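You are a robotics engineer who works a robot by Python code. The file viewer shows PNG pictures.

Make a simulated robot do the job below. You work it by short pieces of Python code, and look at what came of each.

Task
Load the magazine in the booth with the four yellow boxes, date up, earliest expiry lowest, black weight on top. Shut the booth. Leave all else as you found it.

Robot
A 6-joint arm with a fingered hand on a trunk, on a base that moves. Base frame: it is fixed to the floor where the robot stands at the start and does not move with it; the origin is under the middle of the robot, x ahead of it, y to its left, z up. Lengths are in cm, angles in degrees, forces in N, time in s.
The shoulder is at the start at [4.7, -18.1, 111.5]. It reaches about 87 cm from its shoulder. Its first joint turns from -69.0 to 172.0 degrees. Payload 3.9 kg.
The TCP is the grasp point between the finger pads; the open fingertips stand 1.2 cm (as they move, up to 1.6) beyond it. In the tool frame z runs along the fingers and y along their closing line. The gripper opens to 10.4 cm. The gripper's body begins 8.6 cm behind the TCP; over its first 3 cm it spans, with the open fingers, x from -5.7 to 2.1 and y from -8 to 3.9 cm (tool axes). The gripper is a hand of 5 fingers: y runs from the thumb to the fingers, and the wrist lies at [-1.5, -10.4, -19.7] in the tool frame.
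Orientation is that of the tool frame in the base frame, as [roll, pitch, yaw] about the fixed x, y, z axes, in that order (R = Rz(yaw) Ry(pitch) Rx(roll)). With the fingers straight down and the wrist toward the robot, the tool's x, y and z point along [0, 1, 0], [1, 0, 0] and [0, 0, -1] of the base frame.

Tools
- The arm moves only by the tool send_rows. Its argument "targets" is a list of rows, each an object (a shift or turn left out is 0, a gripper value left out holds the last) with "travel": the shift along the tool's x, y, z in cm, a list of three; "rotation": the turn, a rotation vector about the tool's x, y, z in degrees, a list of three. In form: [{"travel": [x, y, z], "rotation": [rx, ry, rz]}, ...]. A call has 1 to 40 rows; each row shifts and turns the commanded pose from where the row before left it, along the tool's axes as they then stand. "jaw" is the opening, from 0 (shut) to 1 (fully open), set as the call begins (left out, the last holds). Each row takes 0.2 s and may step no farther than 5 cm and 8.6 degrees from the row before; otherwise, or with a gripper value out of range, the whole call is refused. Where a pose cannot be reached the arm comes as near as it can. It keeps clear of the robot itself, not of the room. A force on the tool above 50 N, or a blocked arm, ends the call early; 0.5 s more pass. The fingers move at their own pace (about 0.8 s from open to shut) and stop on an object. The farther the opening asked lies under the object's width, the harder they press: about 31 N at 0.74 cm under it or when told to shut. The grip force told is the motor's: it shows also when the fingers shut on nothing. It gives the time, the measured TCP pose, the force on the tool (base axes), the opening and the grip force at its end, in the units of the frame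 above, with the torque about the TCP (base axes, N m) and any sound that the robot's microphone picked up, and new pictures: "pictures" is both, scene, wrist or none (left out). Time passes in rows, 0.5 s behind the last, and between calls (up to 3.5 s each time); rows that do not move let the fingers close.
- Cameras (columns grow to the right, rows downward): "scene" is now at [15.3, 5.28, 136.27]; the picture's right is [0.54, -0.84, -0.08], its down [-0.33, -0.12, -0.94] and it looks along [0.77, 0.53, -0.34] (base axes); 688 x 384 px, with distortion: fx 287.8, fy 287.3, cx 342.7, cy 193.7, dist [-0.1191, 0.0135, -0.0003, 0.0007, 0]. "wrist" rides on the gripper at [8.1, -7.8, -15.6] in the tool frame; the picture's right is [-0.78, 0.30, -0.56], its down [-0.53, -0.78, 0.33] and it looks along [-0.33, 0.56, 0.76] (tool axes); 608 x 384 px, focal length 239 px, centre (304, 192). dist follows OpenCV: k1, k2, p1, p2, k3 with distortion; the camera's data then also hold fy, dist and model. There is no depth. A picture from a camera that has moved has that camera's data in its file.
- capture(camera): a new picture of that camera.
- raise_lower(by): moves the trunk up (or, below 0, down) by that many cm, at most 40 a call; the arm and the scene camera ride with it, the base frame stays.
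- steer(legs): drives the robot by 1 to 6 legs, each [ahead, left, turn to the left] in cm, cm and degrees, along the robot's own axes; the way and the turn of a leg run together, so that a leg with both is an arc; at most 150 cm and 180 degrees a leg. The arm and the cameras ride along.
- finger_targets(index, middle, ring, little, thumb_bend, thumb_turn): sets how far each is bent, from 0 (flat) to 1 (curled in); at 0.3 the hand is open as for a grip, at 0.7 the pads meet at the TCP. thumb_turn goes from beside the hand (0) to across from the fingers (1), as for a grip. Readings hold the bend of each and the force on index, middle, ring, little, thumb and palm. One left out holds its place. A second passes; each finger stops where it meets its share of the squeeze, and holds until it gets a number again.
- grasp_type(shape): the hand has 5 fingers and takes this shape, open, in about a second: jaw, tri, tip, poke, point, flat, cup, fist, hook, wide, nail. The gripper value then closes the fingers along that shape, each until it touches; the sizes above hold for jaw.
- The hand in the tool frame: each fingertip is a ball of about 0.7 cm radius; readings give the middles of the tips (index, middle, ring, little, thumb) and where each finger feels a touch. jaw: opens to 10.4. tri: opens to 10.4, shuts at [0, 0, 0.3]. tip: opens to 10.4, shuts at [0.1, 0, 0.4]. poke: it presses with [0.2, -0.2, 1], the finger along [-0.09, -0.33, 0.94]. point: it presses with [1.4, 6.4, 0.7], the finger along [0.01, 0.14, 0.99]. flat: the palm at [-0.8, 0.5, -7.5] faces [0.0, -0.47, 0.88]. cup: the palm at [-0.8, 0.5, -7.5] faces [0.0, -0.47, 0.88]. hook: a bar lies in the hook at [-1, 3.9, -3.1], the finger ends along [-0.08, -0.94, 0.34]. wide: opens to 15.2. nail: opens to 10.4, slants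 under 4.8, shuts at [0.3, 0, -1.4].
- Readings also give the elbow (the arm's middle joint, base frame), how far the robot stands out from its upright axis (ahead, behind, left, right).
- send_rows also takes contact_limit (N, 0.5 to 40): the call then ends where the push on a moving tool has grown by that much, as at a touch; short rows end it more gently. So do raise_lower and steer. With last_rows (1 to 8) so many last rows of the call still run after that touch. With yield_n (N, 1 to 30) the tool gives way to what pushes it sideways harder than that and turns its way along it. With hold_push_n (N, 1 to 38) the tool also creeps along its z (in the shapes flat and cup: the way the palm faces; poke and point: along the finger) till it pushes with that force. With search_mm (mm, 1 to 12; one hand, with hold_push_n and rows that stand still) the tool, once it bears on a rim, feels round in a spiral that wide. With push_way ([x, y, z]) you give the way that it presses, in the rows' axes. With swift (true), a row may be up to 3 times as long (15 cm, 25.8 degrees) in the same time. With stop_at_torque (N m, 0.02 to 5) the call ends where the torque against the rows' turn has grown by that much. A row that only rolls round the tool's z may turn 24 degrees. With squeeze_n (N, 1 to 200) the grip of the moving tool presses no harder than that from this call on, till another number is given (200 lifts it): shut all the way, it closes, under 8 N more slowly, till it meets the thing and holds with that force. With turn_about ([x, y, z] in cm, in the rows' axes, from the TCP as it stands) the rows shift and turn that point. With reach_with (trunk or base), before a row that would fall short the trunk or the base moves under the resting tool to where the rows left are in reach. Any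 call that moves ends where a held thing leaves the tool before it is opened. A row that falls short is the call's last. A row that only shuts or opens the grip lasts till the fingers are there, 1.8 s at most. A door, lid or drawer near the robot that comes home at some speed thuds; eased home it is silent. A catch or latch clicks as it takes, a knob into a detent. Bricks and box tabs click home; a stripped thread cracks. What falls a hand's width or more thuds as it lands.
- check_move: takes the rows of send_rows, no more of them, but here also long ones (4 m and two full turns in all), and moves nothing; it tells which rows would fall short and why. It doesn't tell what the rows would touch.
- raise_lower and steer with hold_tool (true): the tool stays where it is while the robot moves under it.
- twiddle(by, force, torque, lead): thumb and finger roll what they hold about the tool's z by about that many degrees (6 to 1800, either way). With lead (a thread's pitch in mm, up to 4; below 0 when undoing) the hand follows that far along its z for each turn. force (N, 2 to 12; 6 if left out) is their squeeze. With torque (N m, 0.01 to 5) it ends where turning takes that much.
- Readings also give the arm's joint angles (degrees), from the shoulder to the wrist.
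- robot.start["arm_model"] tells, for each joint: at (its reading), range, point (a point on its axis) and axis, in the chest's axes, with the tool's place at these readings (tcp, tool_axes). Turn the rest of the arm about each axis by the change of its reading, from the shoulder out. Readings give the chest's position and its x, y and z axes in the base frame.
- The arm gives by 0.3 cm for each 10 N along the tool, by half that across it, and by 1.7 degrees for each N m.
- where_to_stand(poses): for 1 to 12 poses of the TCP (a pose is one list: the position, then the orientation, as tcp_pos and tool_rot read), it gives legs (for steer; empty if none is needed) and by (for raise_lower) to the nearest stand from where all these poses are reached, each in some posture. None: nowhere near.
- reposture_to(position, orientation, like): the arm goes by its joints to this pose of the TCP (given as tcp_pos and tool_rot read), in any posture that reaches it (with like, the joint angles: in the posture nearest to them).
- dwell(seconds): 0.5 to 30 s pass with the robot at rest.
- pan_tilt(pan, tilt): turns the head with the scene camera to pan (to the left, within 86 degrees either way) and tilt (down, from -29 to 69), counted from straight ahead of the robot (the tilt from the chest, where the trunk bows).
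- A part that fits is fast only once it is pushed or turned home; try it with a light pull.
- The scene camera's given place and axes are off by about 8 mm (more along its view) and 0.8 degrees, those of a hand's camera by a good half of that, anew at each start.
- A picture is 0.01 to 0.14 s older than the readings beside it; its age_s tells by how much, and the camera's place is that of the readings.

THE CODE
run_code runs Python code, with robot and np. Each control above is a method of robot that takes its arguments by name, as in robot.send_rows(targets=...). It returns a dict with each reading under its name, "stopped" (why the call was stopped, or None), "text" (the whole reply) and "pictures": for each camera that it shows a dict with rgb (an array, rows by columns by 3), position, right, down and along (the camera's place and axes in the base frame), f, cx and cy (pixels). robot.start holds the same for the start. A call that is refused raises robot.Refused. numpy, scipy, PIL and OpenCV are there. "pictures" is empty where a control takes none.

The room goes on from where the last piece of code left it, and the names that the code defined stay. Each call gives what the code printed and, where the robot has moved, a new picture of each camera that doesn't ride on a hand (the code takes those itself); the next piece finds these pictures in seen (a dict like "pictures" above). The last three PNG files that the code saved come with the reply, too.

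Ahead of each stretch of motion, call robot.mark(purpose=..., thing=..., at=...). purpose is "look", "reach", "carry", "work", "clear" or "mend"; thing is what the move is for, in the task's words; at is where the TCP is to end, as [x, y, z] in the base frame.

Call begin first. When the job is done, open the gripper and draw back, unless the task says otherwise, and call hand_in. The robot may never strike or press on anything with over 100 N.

Request:
begin()

```text
The code runs in /workdir/runs/start0.
time: 0.0
tcp_pos: [58.28, -35.15, 81.06]
tool_rot: [-179.8, -0.1, 90.0]
contact_force: [0.0, 0.1, -0.7]
wrist_torque: [-0.01, 0.0, 0.01]
width: 10.36
finger_force: 0.0
shape: jaw
bend: [0.3, 0.3, 0.3, 0.3, 0.3, 0.97]
finger forces: [0.0, 0.1, 0.1, 0.0, 0.0, 0.0]
fingertips: [[0.61, 5.78, 0.25], [-1.06, 5.92, 0.37], [-2.75, 5.91, -0.02], [-4.25, 5.7, -1.98], [-0.01, -5.94, 0.24]]
joint angles: [34.9, 22.7, 0.0, 99.5, 22.3, -88.5, 3.6]
elbow: [21.32, -30.91, 85.6]
trunk travel left (down, up): [-22.5, 23.2]
robot x, y, heading: [0.2, 0.39, 0.3]
stands out: [66.0, 29.2, 28.4, 41.3]
chest position: [0.96, -0.38, 111.88]
chest axes: [[0.9897, 0.0004, -0.1433], [0.0, 1.0, 0.0029], [0.1433, -0.0029, 0.9897]]
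head pan, tilt: [33.2, 13.0]
at 0 s; pictures: scene
```

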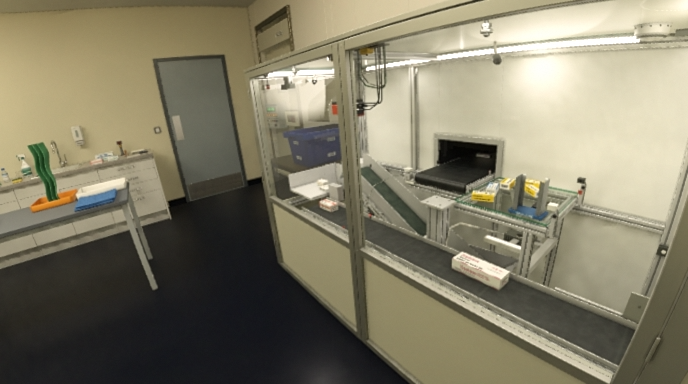

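```python
from PIL import Image
import cv2, json
print(robot.start.keys())
print(robot.start['arm_model'])
def save(p, name, s=2):
    im = Image.fromarray(np.asarray(p['rgb']).astype(np.uint8))
    im = im.resize((im.width*s, im.height*s), Image.LANCZOS)
    im.save(name)
r = robot.capture(camera='scene'); print(r['text']); 
p = r['pictures']['scene']; print({k:v for k,v in p.items() if k!='rgb'})
save(p,'s0.png')
r = robot.capture(camera='wrist'); 
w = r['pictures']['wrist']; print({k:v for k,v in w.items() if k!='rgb'})
save(w,'w0.png')
```

```text
dict_keys(['stopped', 'text', 'time', 'tcp_pos', 'tool_rot', 'contact_force', 'wrist_torque', 'width', 'finger_force', 'shape', 'bend', 'finger forces', 'fingertips', 'joint angles', 'elbow', 'trunk travel left (down, up)', 'robot x, y, heading', 'stands out', 'chest position', 'chest axes', 'head pan, tilt', 'pictures', 'arm_model'])
{'at': [34.89, 22.74, 0.0, 99.46, 22.28, -88.45, 3.59], 'range': [[-66.0, 170.0], [-23.0, 147.0], [0.0, 0.0], [2.0, 144.0], [-164.0, 164.0], [-115.0, 115.0], [-172.0, 172.0]], 'point': [[3.75, -10.84, 0.11], [3.75, -17.81, 0.13], [9.0, -21.67, -7.36], [23.7, -30.67, -23.12], [32.66, -31.19, -18.37], [47.78, -36.0, -3.85], [51.69, -36.02, -7.72]], 'axis': [[-0.0004, -1.0, 0.0029], [-0.8191, -0.0013, -0.5736], [0.0, 0.0, 0.0], [-0.2221, -0.9213, 0.3192], [0.721, 0.0652, 0.6898], [0.0433, -0.9979, 0.0491], [0.7107, -0.0037, -0.7034]], 'slides': [False, False, False, False, False, False, False], 'tcp': [60.96, -34.6, -21.87], 'tool_axes': [[0.0008, 1.0, -0.0046], [0.9895, -0.0001, 0.1443], [0.1443, -0.0046, -0.9895]]}
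taken
{'position': array([ 15.3 ,   5.28, 136.27]), 'right': array([ 0.5418, -0.8366, -0.0809]), 'down': array([-0.3256, -0.1202, -0.9379]), 'along': array([ 0.7749,  0.5344, -0.3375]), 'f': 287.8, 'cx': 342.7, 'cy': 193.7, 'fy': 287.3, 'dist': array([-0.1191,  0.0135, -0.0003,  0.0007,  0.    ]), 'model': 'radial', 'age_s': 0.039}
{'position': array([ 50.68, -26.94,  96.67]), 'right': array([ 0.2976, -0.7764,  0.5556]), 'down': array([-0.7772, -0.535 , -0.3313]), 'along': array([ 0.5545, -0.3332, -0.7626]), 'f': 239.2, 'cx': 304.0, 'cy': 192.0, 'age_s': 0.033}
at 0 s; pictures: s0.png, w0.png
```

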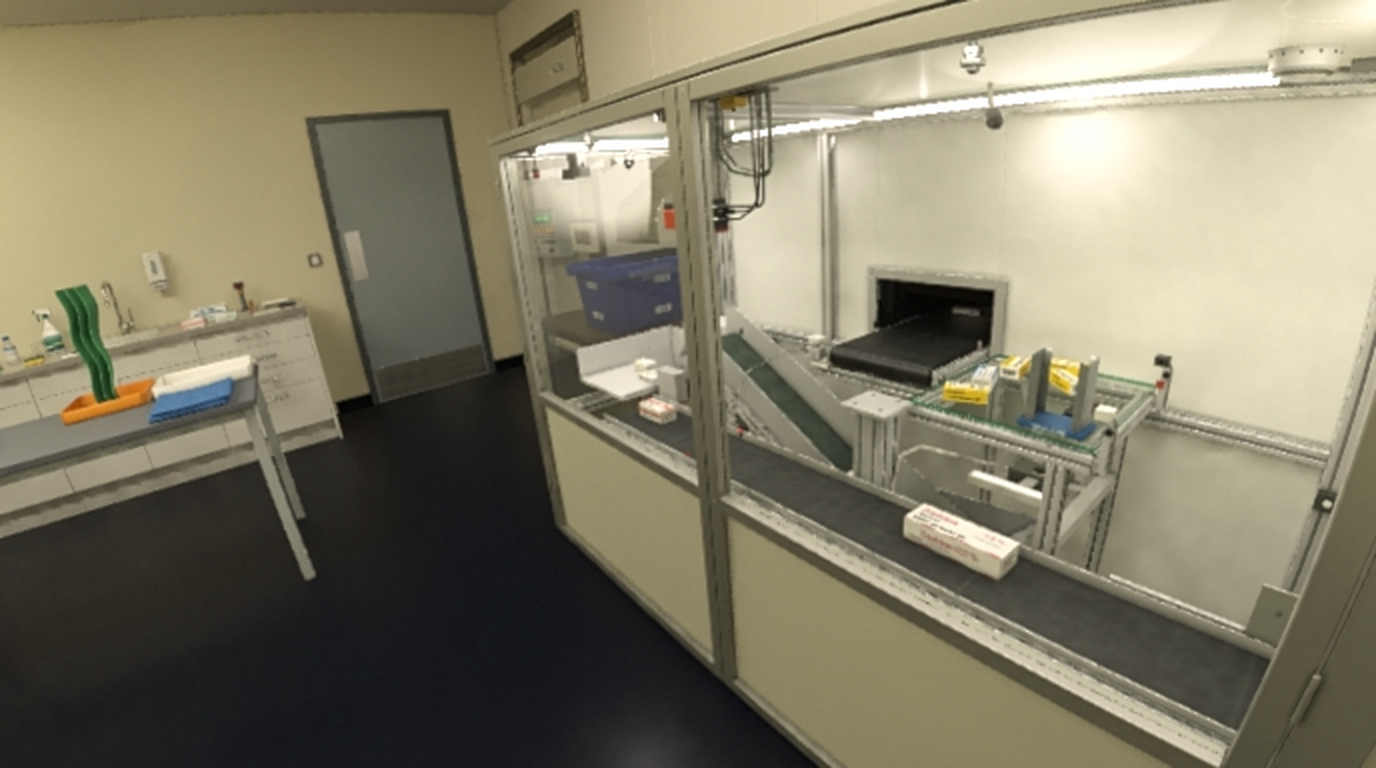

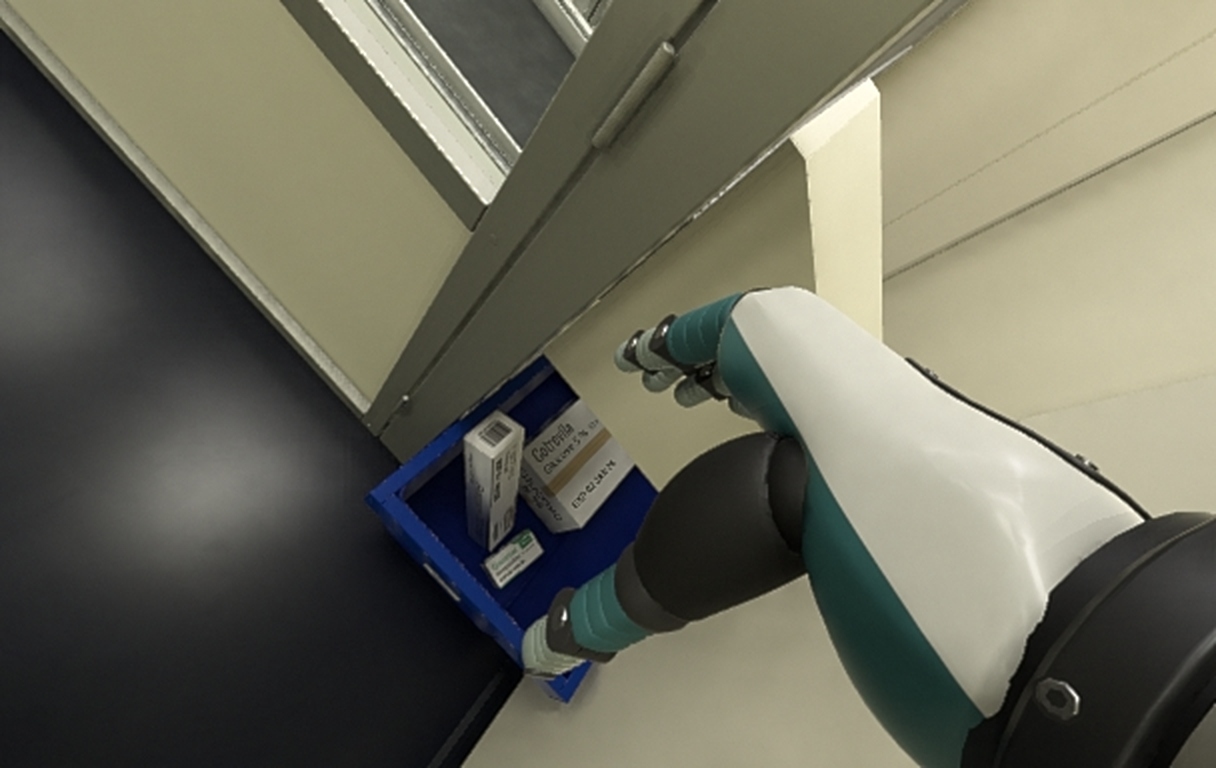

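```python
robot.mark(purpose="look", thing="booth door", at=[58.3,-35.2,81.1])
r = robot.pan_tilt(pan=-25, tilt=15); print(r['text'])
p1 = r['pictures']['scene']; save(p1,'s1.png')
print({k:v for k,v in p1.items() if k!='rgb'})
```

```text
time: 1.7
tcp_pos: [58.31, -35.16, 81.06]
tool_rot: [-179.8, -0.1, 90.0]
contact_force: [0.3, -0.4, -0.3]
wrist_torque: [-0.02, 0.01, -0.01]
width: 10.36
finger_force: 0.0
shape: jaw
bend: [0.3, 0.3, 0.3, 0.3, 0.3, 0.97]
finger forces: [0.0, 0.0, 0.0, 0.1, 0.1, 0.0]
fingertips: [[0.61, 5.78, 0.25], [-1.06, 5.92, 0.37], [-2.75, 5.91, -0.02], [-4.25, 5.7, -1.98], [-0.01, -5.94, 0.24]]
joint angles: [35.0, 22.7, 0.0, 99.3, 22.3, -88.5, 3.6]
elbow: [21.31, -30.84, 85.57]
trunk travel left (down, up): [-22.5, 23.2]
robot x, y, heading: [0.2, 0.39, 0.3]
stands out: [66.0, 29.2, 28.4, 41.3]
chest position: [0.96, -0.39, 111.88]
chest axes: [[0.9897, 0.0004, -0.1433], [0.0, 1.0, 0.0029], [0.1433, -0.0029, 0.9897]]
head pan, tilt: [-25.1, 15.0]
{'position': array([ 15.95,  -4.78, 135.78]), 'right': array([-0.4192, -0.906 ,  0.058 ]), 'down': array([-0.3704,  0.1123, -0.9221]), 'along': array([ 0.8289, -0.408 , -0.3826]), 'f': 287.8, 'cx': 342.7, 'cy': 193.7, 'fy': 287.3, 'dist': array([-0.1191,  0.0135, -0.0003,  0.0007,  0.    ]), 'model': 'radial', 'age_s': 0.047}
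at 2 s; pictures: scene, s1.png
```

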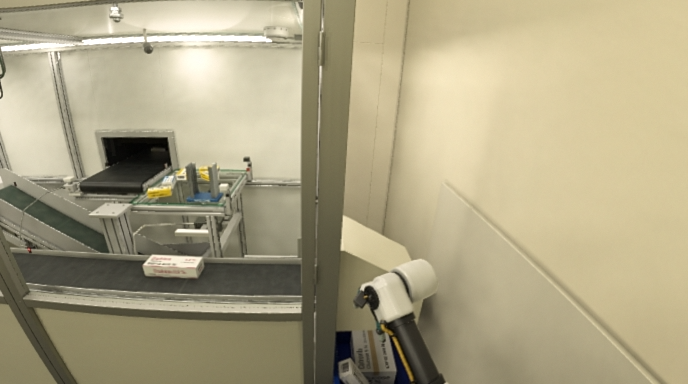

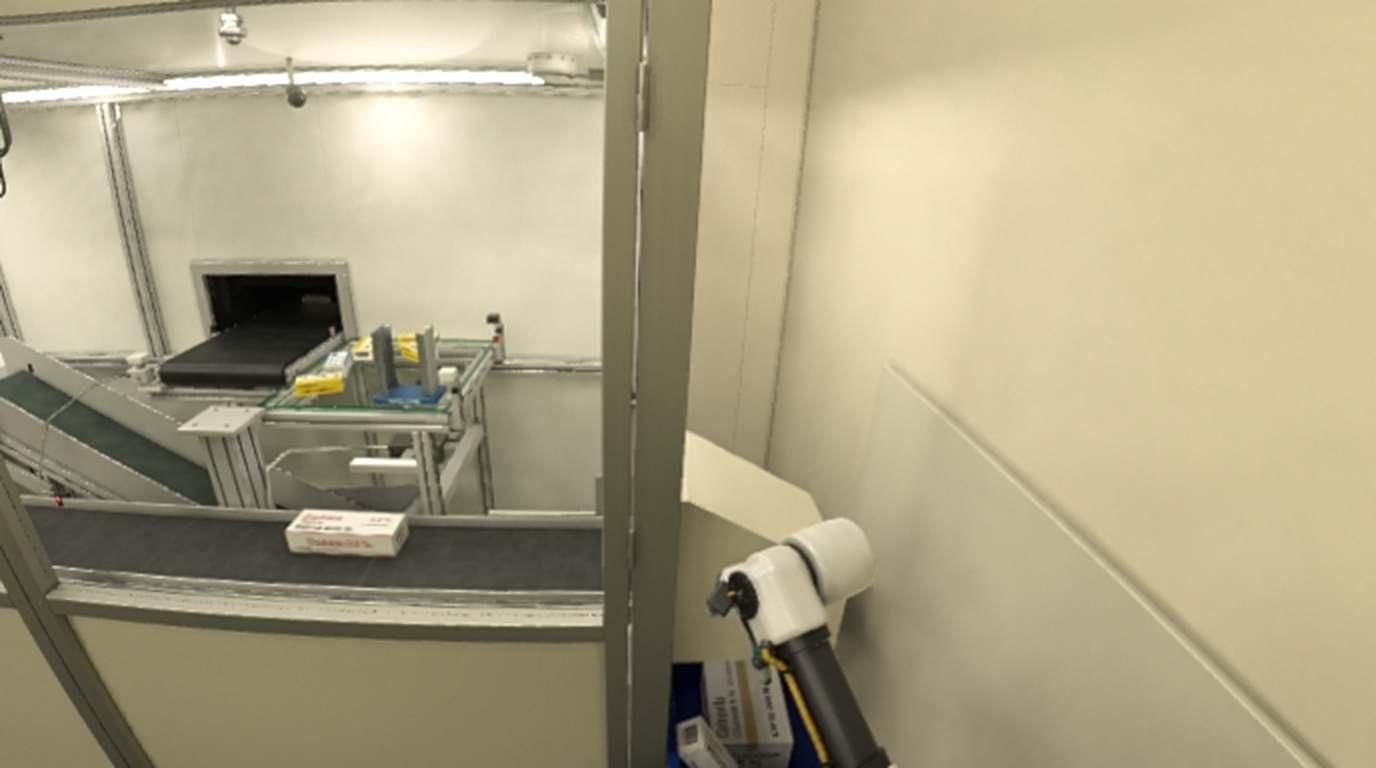

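```python
r = robot.pan_tilt(pan=10, tilt=-15); print(r['head pan, tilt'])
p2 = r['pictures']['scene']; save(p2,'s2.png')
print({k:v for k,v in p2.items() if k!='rgb'})
def crop(p, box, name, s=6):
    im = Image.fromarray(np.asarray(p['rgb']).astype(np.uint8)).crop(box)
    im = im.resize((im.width*s, im.height*s), Image.BICUBIC)
    im.save(name)
crop(p1,(120,130,280,240),'c1.png',8)
crop(p,(440,140,600,250),'c0.png',8)
```

```text
[9.9, -15.1]
{'position': array([ 16.24,   1.15, 141.02]), 'right': array([ 0.1708, -0.9849, -0.0276]), 'down': array([ 0.1149,  0.0477, -0.9922]), 'along': array([0.9786, 0.1663, 0.1213]), 'f': 287.8, 'cx': 342.7, 'cy': 193.7, 'fy': 287.3, 'dist': array([-0.1191,  0.0135, -0.0003,  0.0007,  0.    ]), 'model': 'radial', 'age_s': 0.02}
at 3 s; pictures: scene, s2.png, c1.png, c0.png
```

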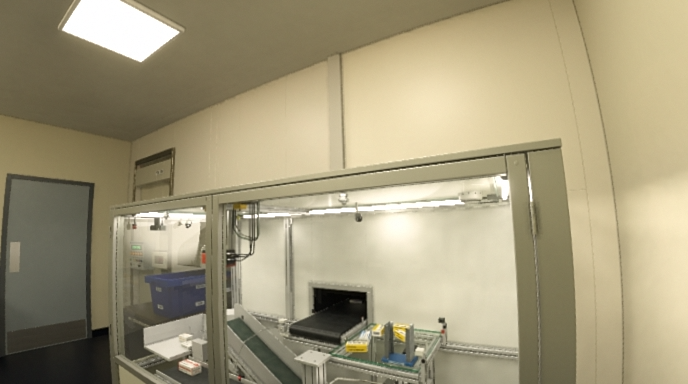

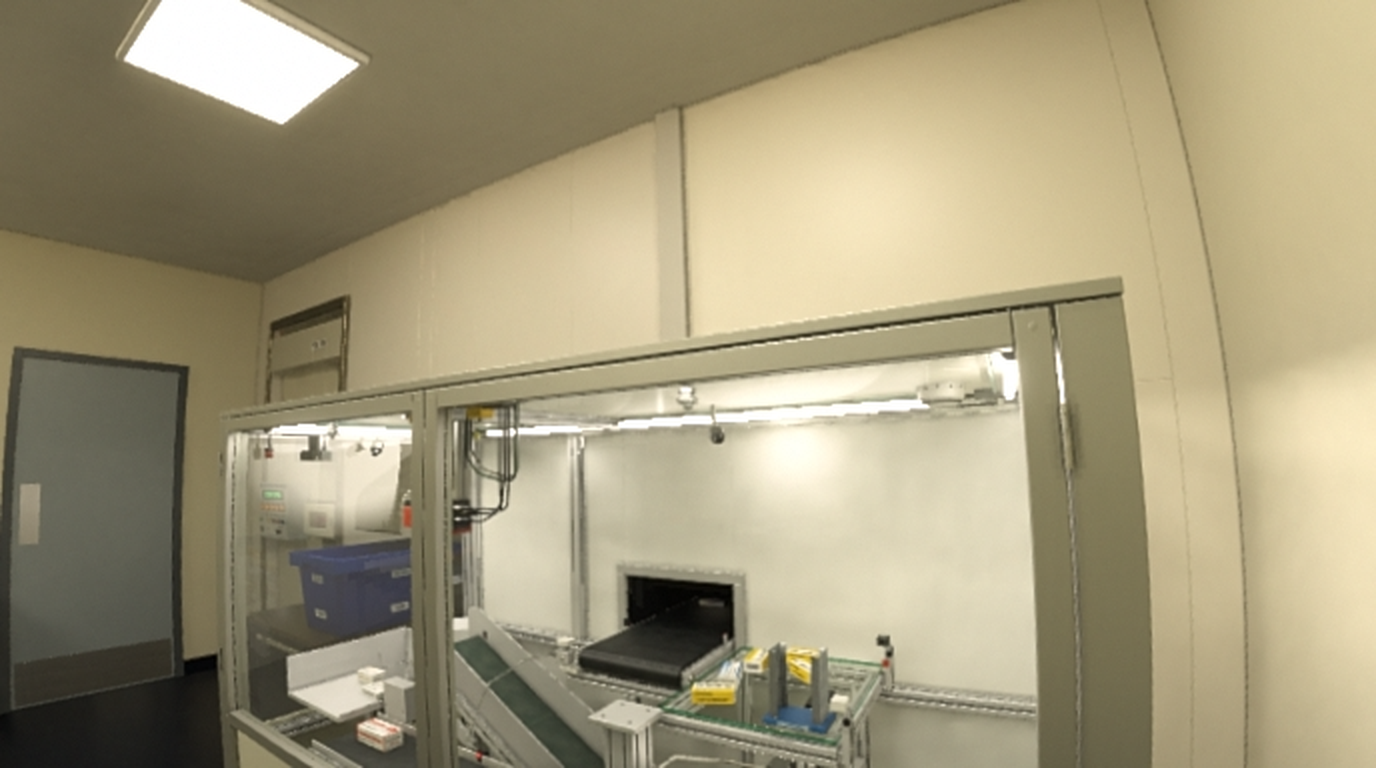

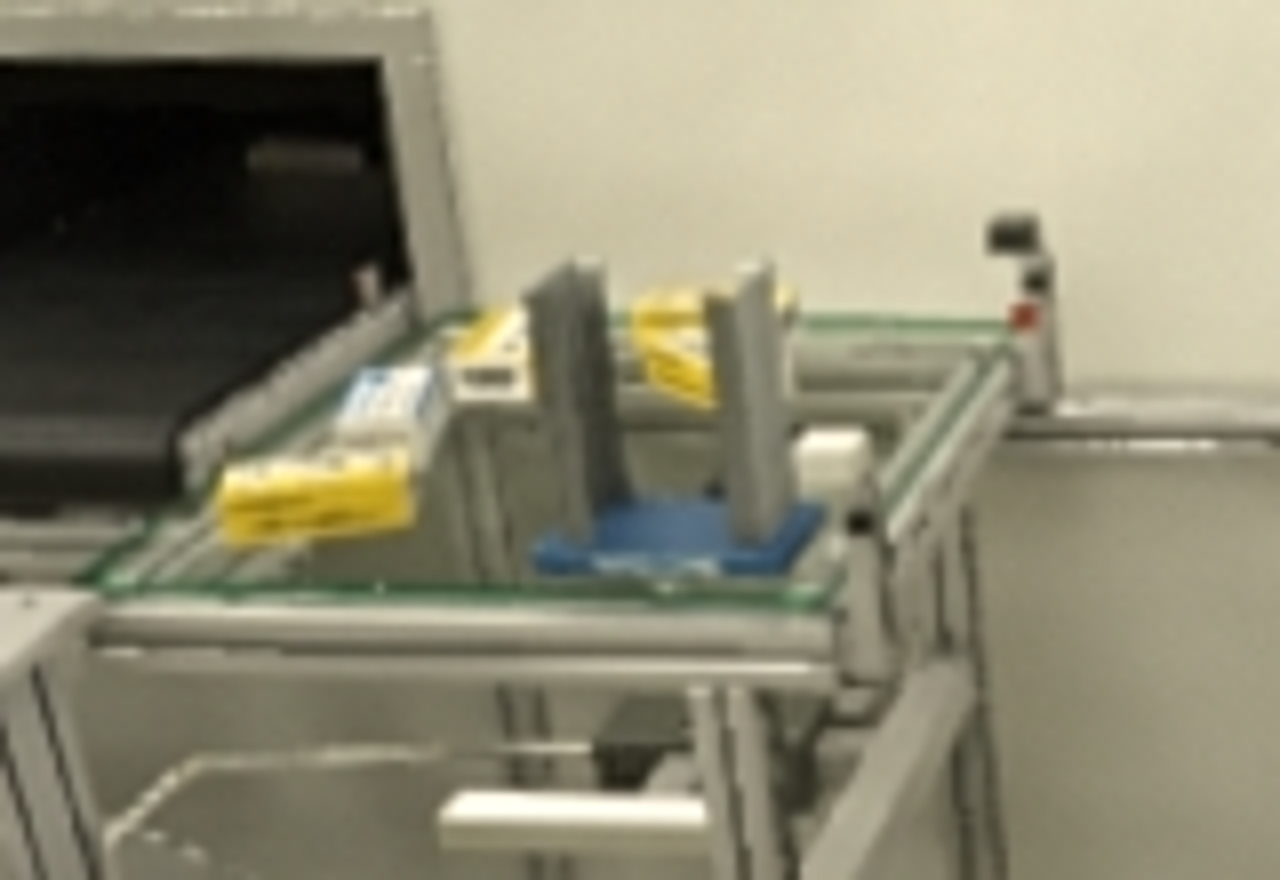

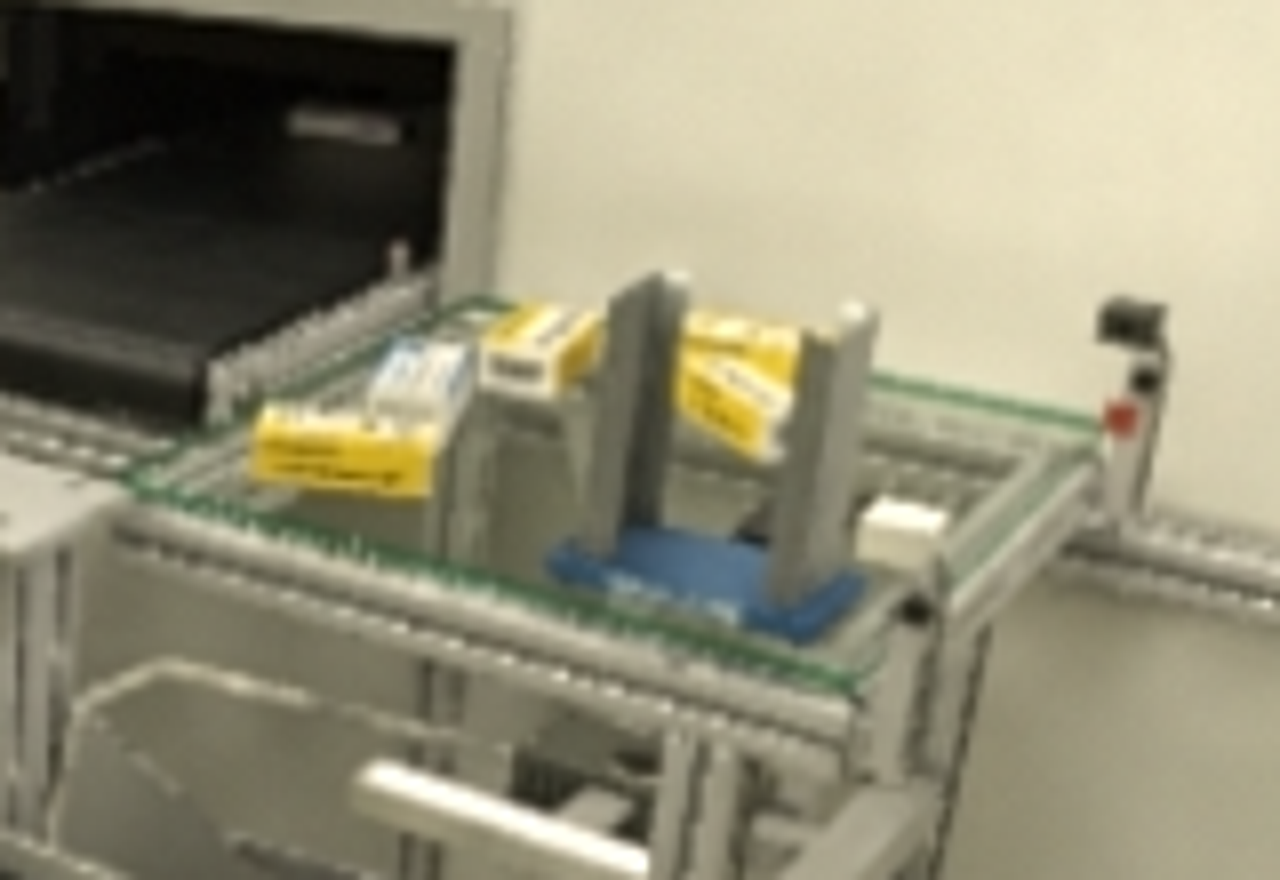

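```python
from scipy.spatial.transform import Rotation as Rot
from scipy.optimize import least_squares
def Kd(p):
    K=np.array([[p['f'],0,p['cx']],[0,p.get('fy',p['f']),p['cy']],[0,0,1.]])
    d=np.array(p.get('dist',np.zeros(5)),float)
    return K,d
def Rc(p): return np.array([p['right'],p['down'],p['along']],float).T
def ray(p,u,v):
    K,d=Kd(p)
    x=cv2.undistortPointsIter(np.array([[[u,v]]],float),K,d,None,None,(cv2.TERM_CRITERIA_COUNT|cv2.TERM_CRITERIA_EPS,100,1e-9))[0,0]
    r=Rc(p)@np.array([x[0],x[1],1.]); return np.array(p['position'],float), r/np.linalg.norm(r)
def onz(p,u,v,z):
    o,r=ray(p,u,v); return o+r*(z-o[2])/r[2]
def onplane(p,u,v,p0,n):
    o,r=ray(p,u,v); n=np.array(n,float); return o+r*((np.array(p0)-o)@n)/(r@n)
def proj(p,X):
    K,d=Kd(p); X=np.atleast_2d(np.array(X,float))
    Xc=(X-np.array(p['position']))@Rc(p)
    uv,_=cv2.projectPoints(Xc.reshape(-1,1,3),np.zeros(3),np.zeros(3),K,d)
    return uv.reshape(-1,2)
def tri(obs):
    A=np.zeros((3,3));b=np.zeros(3)
    for (p,u,v) in obs:
        o,r=ray(p,u,v); M=np.eye(3)-np.outer(r,r); A+=M; b+=M@o
    X=np.linalg.solve(A,b)
    return X,[np.round(proj(p,X)[0]-[u,v],1) for p,u,v in obs]
np.set_printoptions(precision=2,suppress=True)
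p0=p
for nm,uv in dict(left_bottom=(557/2,528/2),mid_bottom=(728/2,682/2),b2=(825/2,766/2),wallcorner=(530/2,366/2),tableleg=(310/2,578/2)).items():
    print(nm,onz(p0,*uv,0))
print('wrist post bottom',onz(w,365/2,425/2,0), onz(w,0,25/2,0))
crop(p0,(235,30,415,260),'c0.png',5)
crop(p2,(100,180,280,384),'c1.png',5)
```

```text
left_bottom [156.41 176.6    0.  ]
mid_bottom [119.55  71.17   0.  ]
b2 [107.13  36.58   0.  ]
wallcorner [326.27 378.25   0.  ]
tableleg [ 76.99 244.09   0.  ]
wrist post bottom [ 81.01 -25.56   0.  ] [110.86  56.65   0.  ]
at 3 s; pictures: c0.png, c1.png
```

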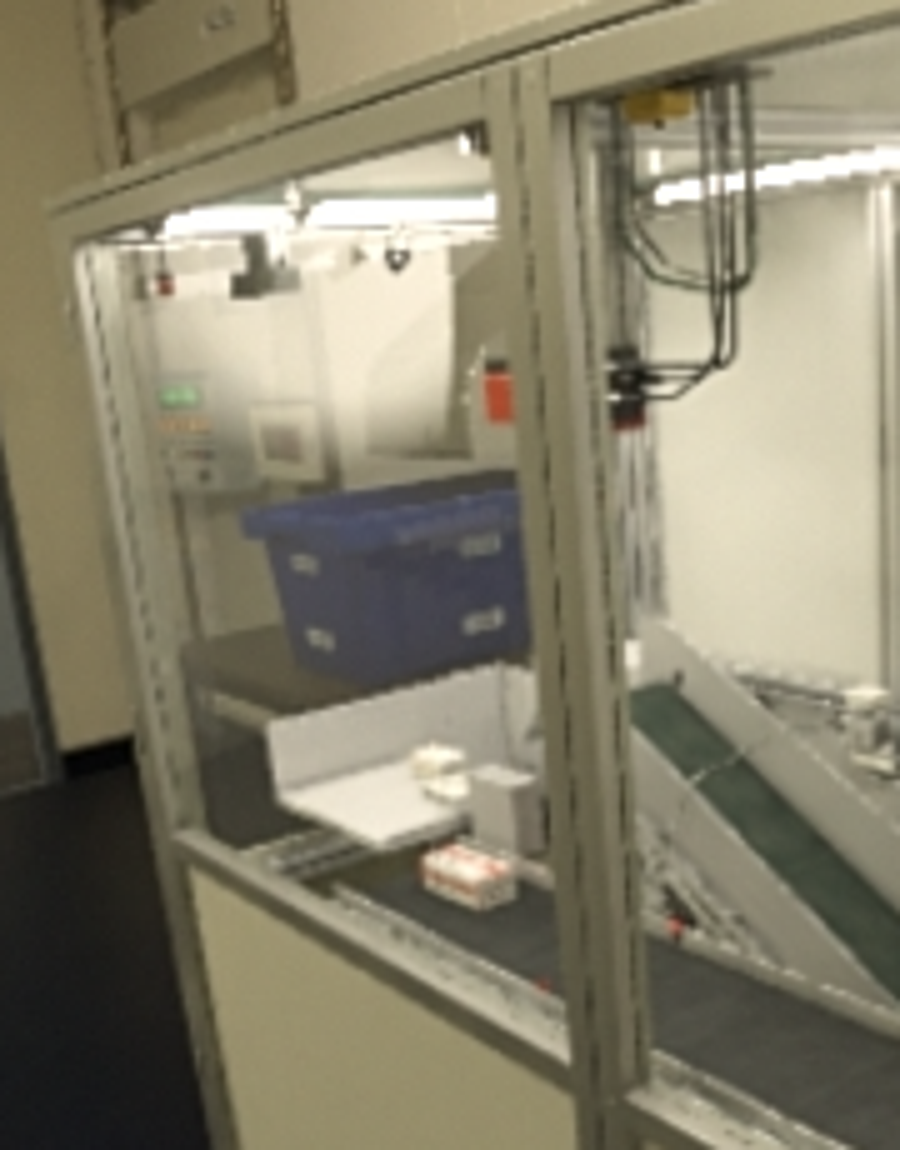

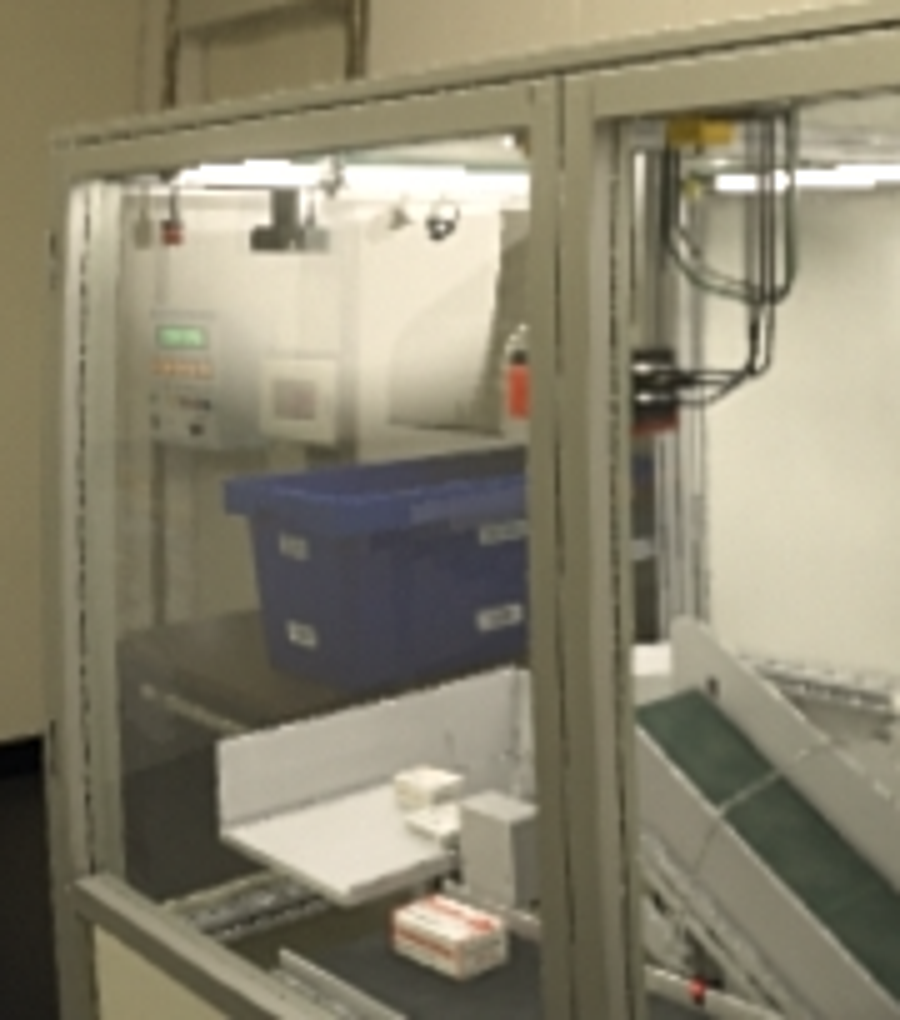

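```python
O=np.array([81.,-25.5,0]); Ub=np.array([0.352,0.936,0]); Nb=np.array([0.936,-0.352,0])
def B(X): X=np.array(X); return np.array([(X-O)@Nb,(X-O)@Ub,X[2]])
def T(name,obs):
    X,e=tri(obs); print(name,X,'booth',B(X),e); return X
T('knob',[(p0,994/2,118/2),(p1,296/2,97/2),(p2,717/2,433/2)])
T('sprinkler',[(p0,972/2,57/2),(p1,232/2,27/2),(p2,686/2,396/2)])
T('knobL',[(p0,628/2,162/2),(p2,377/2,448/2)])
T('mag top R',[(p0,440+855/8,140+308/8),(p1,120+757/8,130+265/8)])
T('mag base',[(p0,440+800/8,140+640/8),(p1,120+780/8,130+572/8)])
T('ybox',[(p0,440+428/8,140+495/8),(p1,120+412/8,130+525/8)])
T('red',[(p0,440+1122/8,140+418/8),(p1,120+1025/8,130+316/8)])
T('belt box',[(p0,999/2,580/2),(p1,396/2,556/2)])
T('hinge',[(p0,1307/2,698/2),(p1,632/2,547/2)])
T('hinge top',[(p2,1068/2,437/2),(p1,643/2,96/2)])
crop(p1,(0,0,320,90),'c0.png',4)
crop(p2,(220,150,540,240),'c1.png',4)
crop(p0,(350,0,688,90),'c2.png',4)
```

```text
knob [187.61  21.3  147.71] booth [ 83.31  81.33 147.71] [array([0. , 0.7]), array([ 0.3, -1.5]), array([-0.3,  0.6])]
sprinkler [114.39  17.78 151.67] booth [ 16.01  52.26 151.67] [array([0., 1.]), array([-0.1, -1.1]), array([-0.,  0.])]
knobL [237.47 179.38 148.09] booth [ 74.33 246.85 148.09] [array([0.4, 0.2]), array([-0.4, -0.2])]
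mag top R [157.09  -5.57  95.13] booth [64.21 45.44 95.13] [array([-0.1,  0.8]), array([-0.1, -0.8])]
mag base [148.54  -4.9   78.83] booth [55.97 43.06 78.83] [array([-0.1,  0.7]), array([-0.1, -0.6])]
ybox [157.12  15.66  81.03] booth [56.76 65.32 81.03] [array([-0. ,  0.9]), array([-0.2, -0.9])]
red [183.74 -24.12  81.94] booth [95.68 37.46 81.94] [array([-0.1,  0.7]), array([-0.1, -0.6])]
belt box [119.2    6.56  59.35] booth [24.47 43.45 59.35] [array([-0.1,  0.8]), array([-0.1, -0.7])]
hinge [ 83.36 -30.46  78.86] booth [ 3.96 -3.81 78.86] [array([-0. ,  0.5]), array([-0.1, -0.4])]
hinge top [ 80.61 -29.15 141.66] booth [  0.92  -3.56 141.66] [array([ 0., -0.]), array([-0., -0.])]
at 3 s; pictures: c0.png, c1.png, c2.png
```

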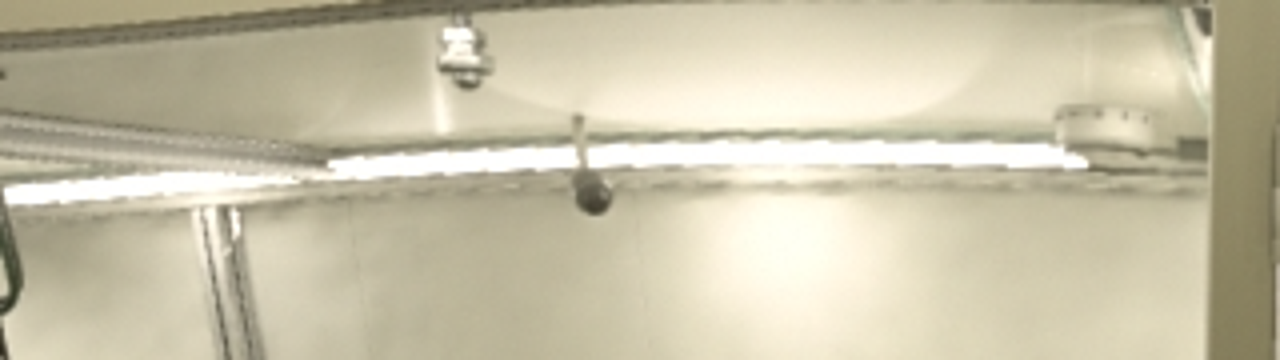

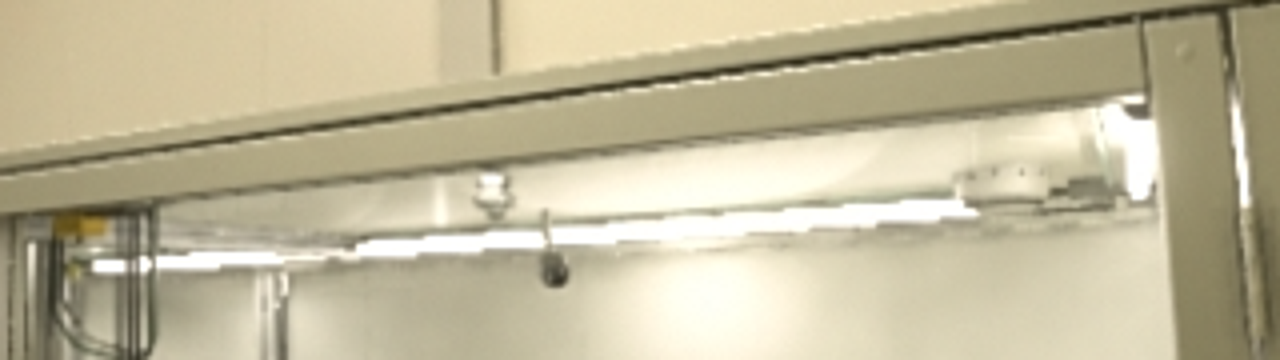

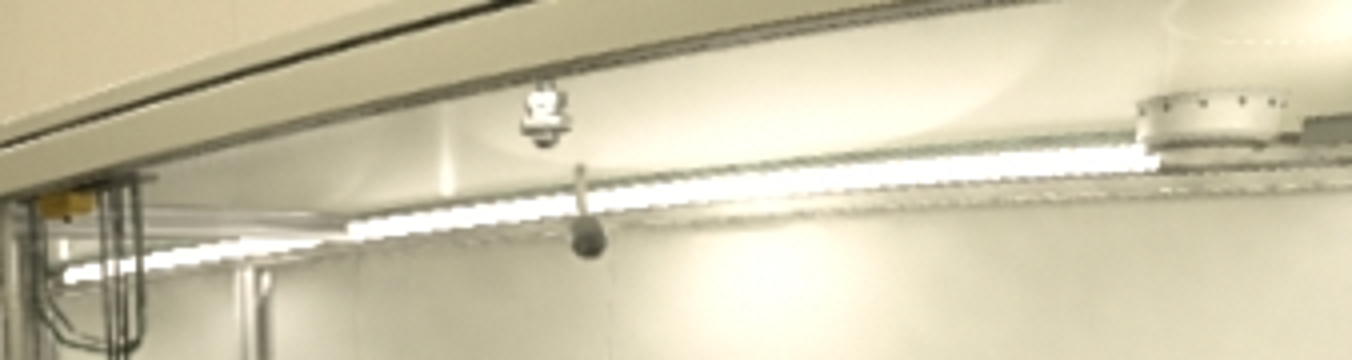

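```python
state=dict(r)
def leg_to(x,y,h,cur=None):
    cur = cur or state['robot x, y, heading']
    th=np.radians(h-cur[2]); a=np.radians(cur[2])
    d=np.array([[np.cos(a),np.sin(a)],[-np.sin(a),np.cos(a)]])@np.array([x-cur[0],y-cur[1]])
    if abs(th)>1e-4:
        V=np.array([[np.sin(th),-(1-np.cos(th))],[1-np.cos(th),np.sin(th)]])/th
        d=np.linalg.solve(V,d)
    return [float(d[0]),float(d[1]),float(h-cur[2])]
def W(b): return O+Nb*b[0]+Ub*b[1]+np.array([0,0,b[2] if len(b)>2 else 0])
tgt=W([-80,68,0]); leg=leg_to(tgt[0],tgt[1],-20.6); print(tgt,leg)
robot.mark(purpose="reach", thing="magazine in the booth", at=[float(v) for v in W([-22,33,81])])
r=robot.steer(legs=[leg]); state.update(r); print(r['text'])
p3=r['pictures']['scene']; save(p3,'s3.png')
r=robot.pan_tilt(pan=-5,tilt=12); state.update(r)
p4=r['pictures']['scene']; save(p4,'s4.png')
```

```text
[30.06 66.31  0.  ] [17.871210648421638, 70.53819090810559, -20.900000000000002]
time: 7.2
tcp_pos: [71.9, 11.88, 81.14]
tool_rot: [-179.8, -0.2, 69.1]
contact_force: [-0.3, 0.2, -0.5]
wrist_torque: [0.02, -0.02, -0.03]
width: 10.36
finger_force: 0.2
shape: jaw
bend: [0.3, 0.3, 0.3, 0.3, 0.3, 0.97]
finger forces: [0.0, 0.1, 0.0, 0.0, 0.0, 0.0]
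fingertips: [[0.61, 5.78, 0.25], [-1.06, 5.92, 0.37], [-2.75, 5.91, -0.02], [-4.25, 5.7, -1.98], [-0.01, -5.94, 0.24]]
joint angles: [34.9, 22.9, 0.0, 99.4, 22.5, -88.4, 3.6]
elbow: [38.54, 29.27, 85.43]
trunk travel left (down, up): [-22.5, 23.2]
robot x, y, heading: [30.16, 66.06, -20.9]
stands out: [65.9, 29.3, 28.4, 41.5]
chest position: [30.84, 65.02, 111.86]
chest axes: [[0.9248, -0.3527, -0.143], [0.3568, 0.9342, 0.0038], [0.1323, -0.0545, 0.9897]]
head pan, tilt: [9.9, -15.1]
at 8 s; pictures: scene, s3.png, s4.png
```

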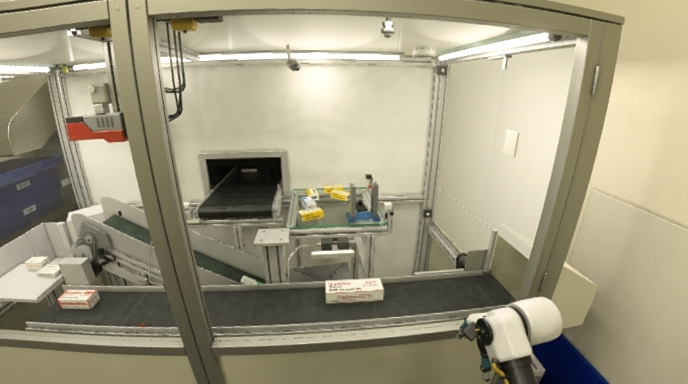

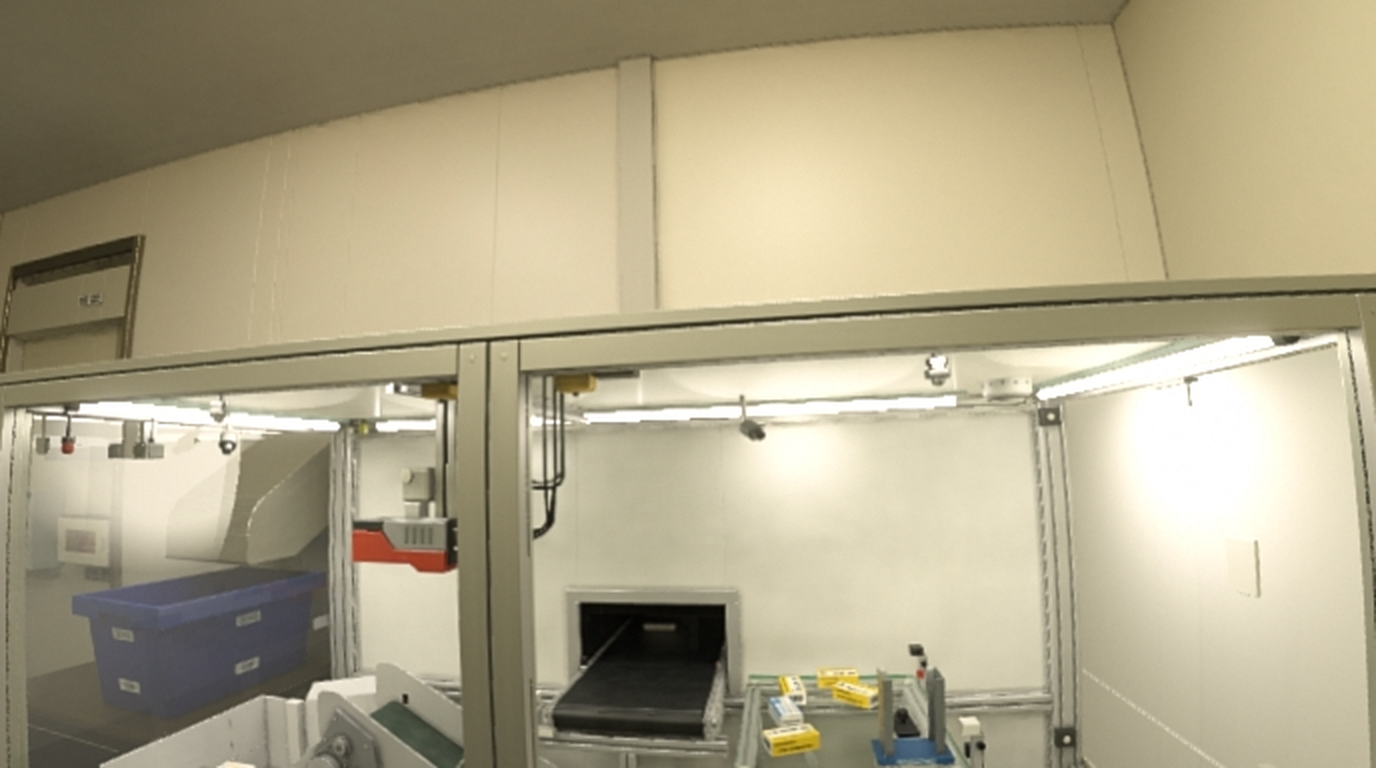

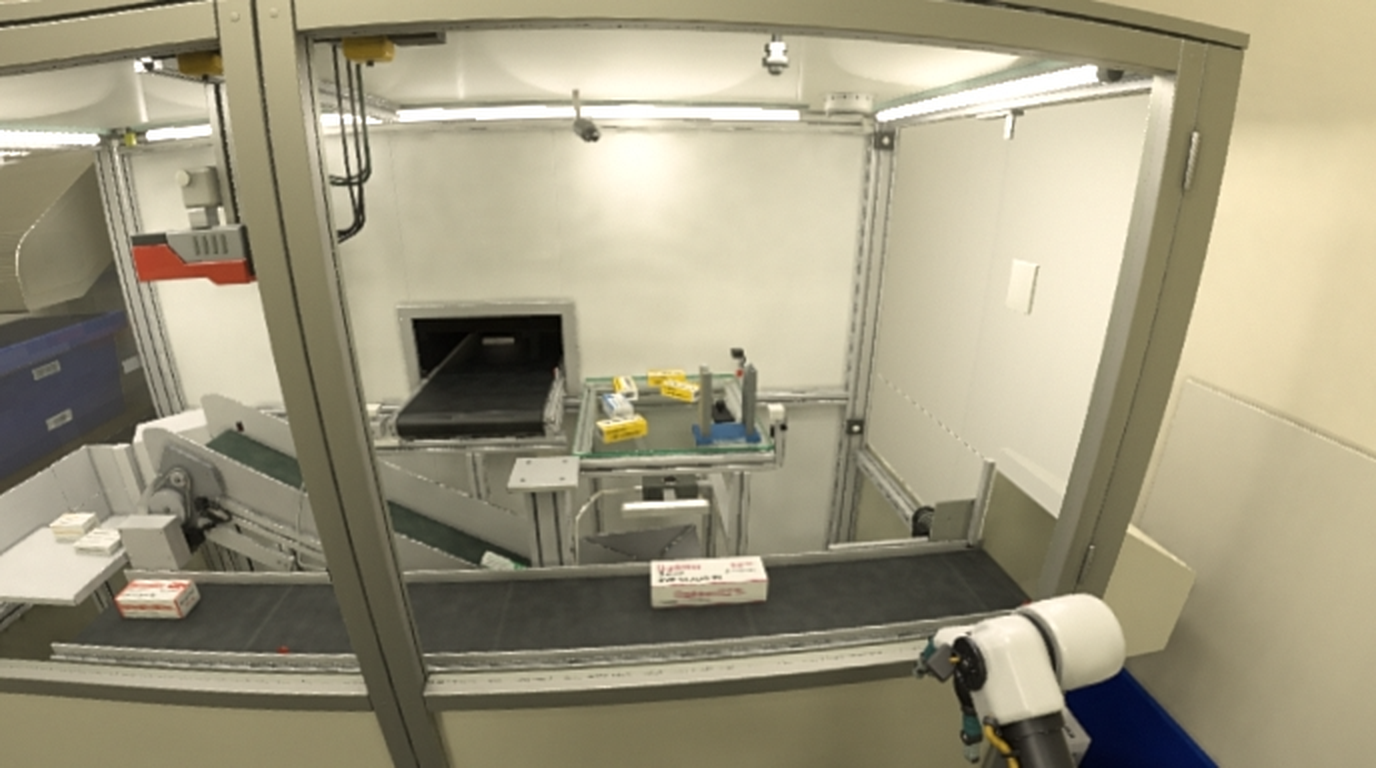

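```python
T('knob',[(p0,994/2,118/2),(p1,296/2,97/2),(p4,588/2,130/2),(p3,754/2,430/2)])
T('sprinkler',[(p0,972/2,57/2),(p1,232/2,27/2),(p2,686/2,396/2),(p4,775/2,56/2),(p3,936/2,368/2)])
T('mag top R',[(p0,440+855/8,140+308/8),(p1,120+757/8,130+265/8),(p4,751/2,366/2)])
T('mag base',[(p0,440+800/8,140+640/8),(p1,120+780/8,130+572/8),(p4,761/2,442/2)])
T('red',[(p0,440+1122/8,140+418/8),(p1,120+1025/8,130+316/8),(p4,740/2,373/2)])
T('belt box',[(p0,999/2,580/2),(p1,396/2,556/2),(p4,767/2,600/2)])
T('hinge',[(p0,1307/2,698/2),(p1,632/2,547/2),(p4,1089/2,563/2)])
T('hinge top',[(p2,1068/2,437/2),(p1,643/2,96/2),(p4,1191/2,160/2)])
T('rail L',[(p0,724/2,499/2),(p4,424/2,697/2)])
T('center top',[(p2,426/2,392/2),(p3,488/2,342/2)])
crop(p4,(280,160,410,245),'c0.png',10)
crop(p4,(100,0,300,130),'c1.png',6)
crop(p4,(130,250,330,384),'c2.png',6)
```

```text
knob [173.36  19.64 146.68] booth [ 70.56  74.76 146.68] [array([0.8, 0.8]), array([-0.9, -1.5]), array([ 0. , -0.2]), array([-0.2,  0.6])]
sprinkler [107.72  16.6  150.8 ] booth [ 10.19  48.81 150.8 ] [array([1.3, 0.2]), array([-1.6, -1.9]), array([0.1, 0.5]), array([-0.1, -0.5]), array([-0.2,  1.3])]
mag top R [143.46  -5.02  98.92] booth [51.25 41.15 98.92] [array([1.2, 1.4]), array([-1.2, -0.4]), array([-0.2, -0.7])]
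mag base [137.18  -4.48  83.68] booth [45.19 39.45 83.68] [array([1.2, 0.9]), array([-1.1, -0.4]), array([-0.2, -0.1])]
red [176.82 -23.13  84.17] booth [88.85 35.94 84.17] [array([0.4, 0.7]), array([-0.4, -0.6]), array([-0.1,  0.1])]
belt box [115.79   6.34  61.89] booth [21.36 42.05 61.89] [array([0.4, 0.8]), array([-0.6, -0.7]), array([-0.1,  0.1])]
hinge [ 79.36 -28.67  82.27] booth [-0.42 -3.54 82.27] [array([1.6, 0.8]), array([-0.9, -0.2]), array([-0.1,  0.2])]
hinge top [ 80.12 -28.94 141.69] booth [  0.39  -3.53 141.69] [array([ 0.1, -0.1]), array([-0.1, -0.4]), array([-0.1,  0.4])]
rail L [115.81  66.73  65.08] booth [ 0.11 98.58 65.08] [array([-0.6,  0.7]), array([ 0.3, -1.6])]
center top [117.47  71.19 155.47] booth [  0.1  103.34 155.47] [array([-0.1, -0.7]), array([0.1, 1.2])]
at 8 s; pictures: c0.png, c1.png, c2.png
```

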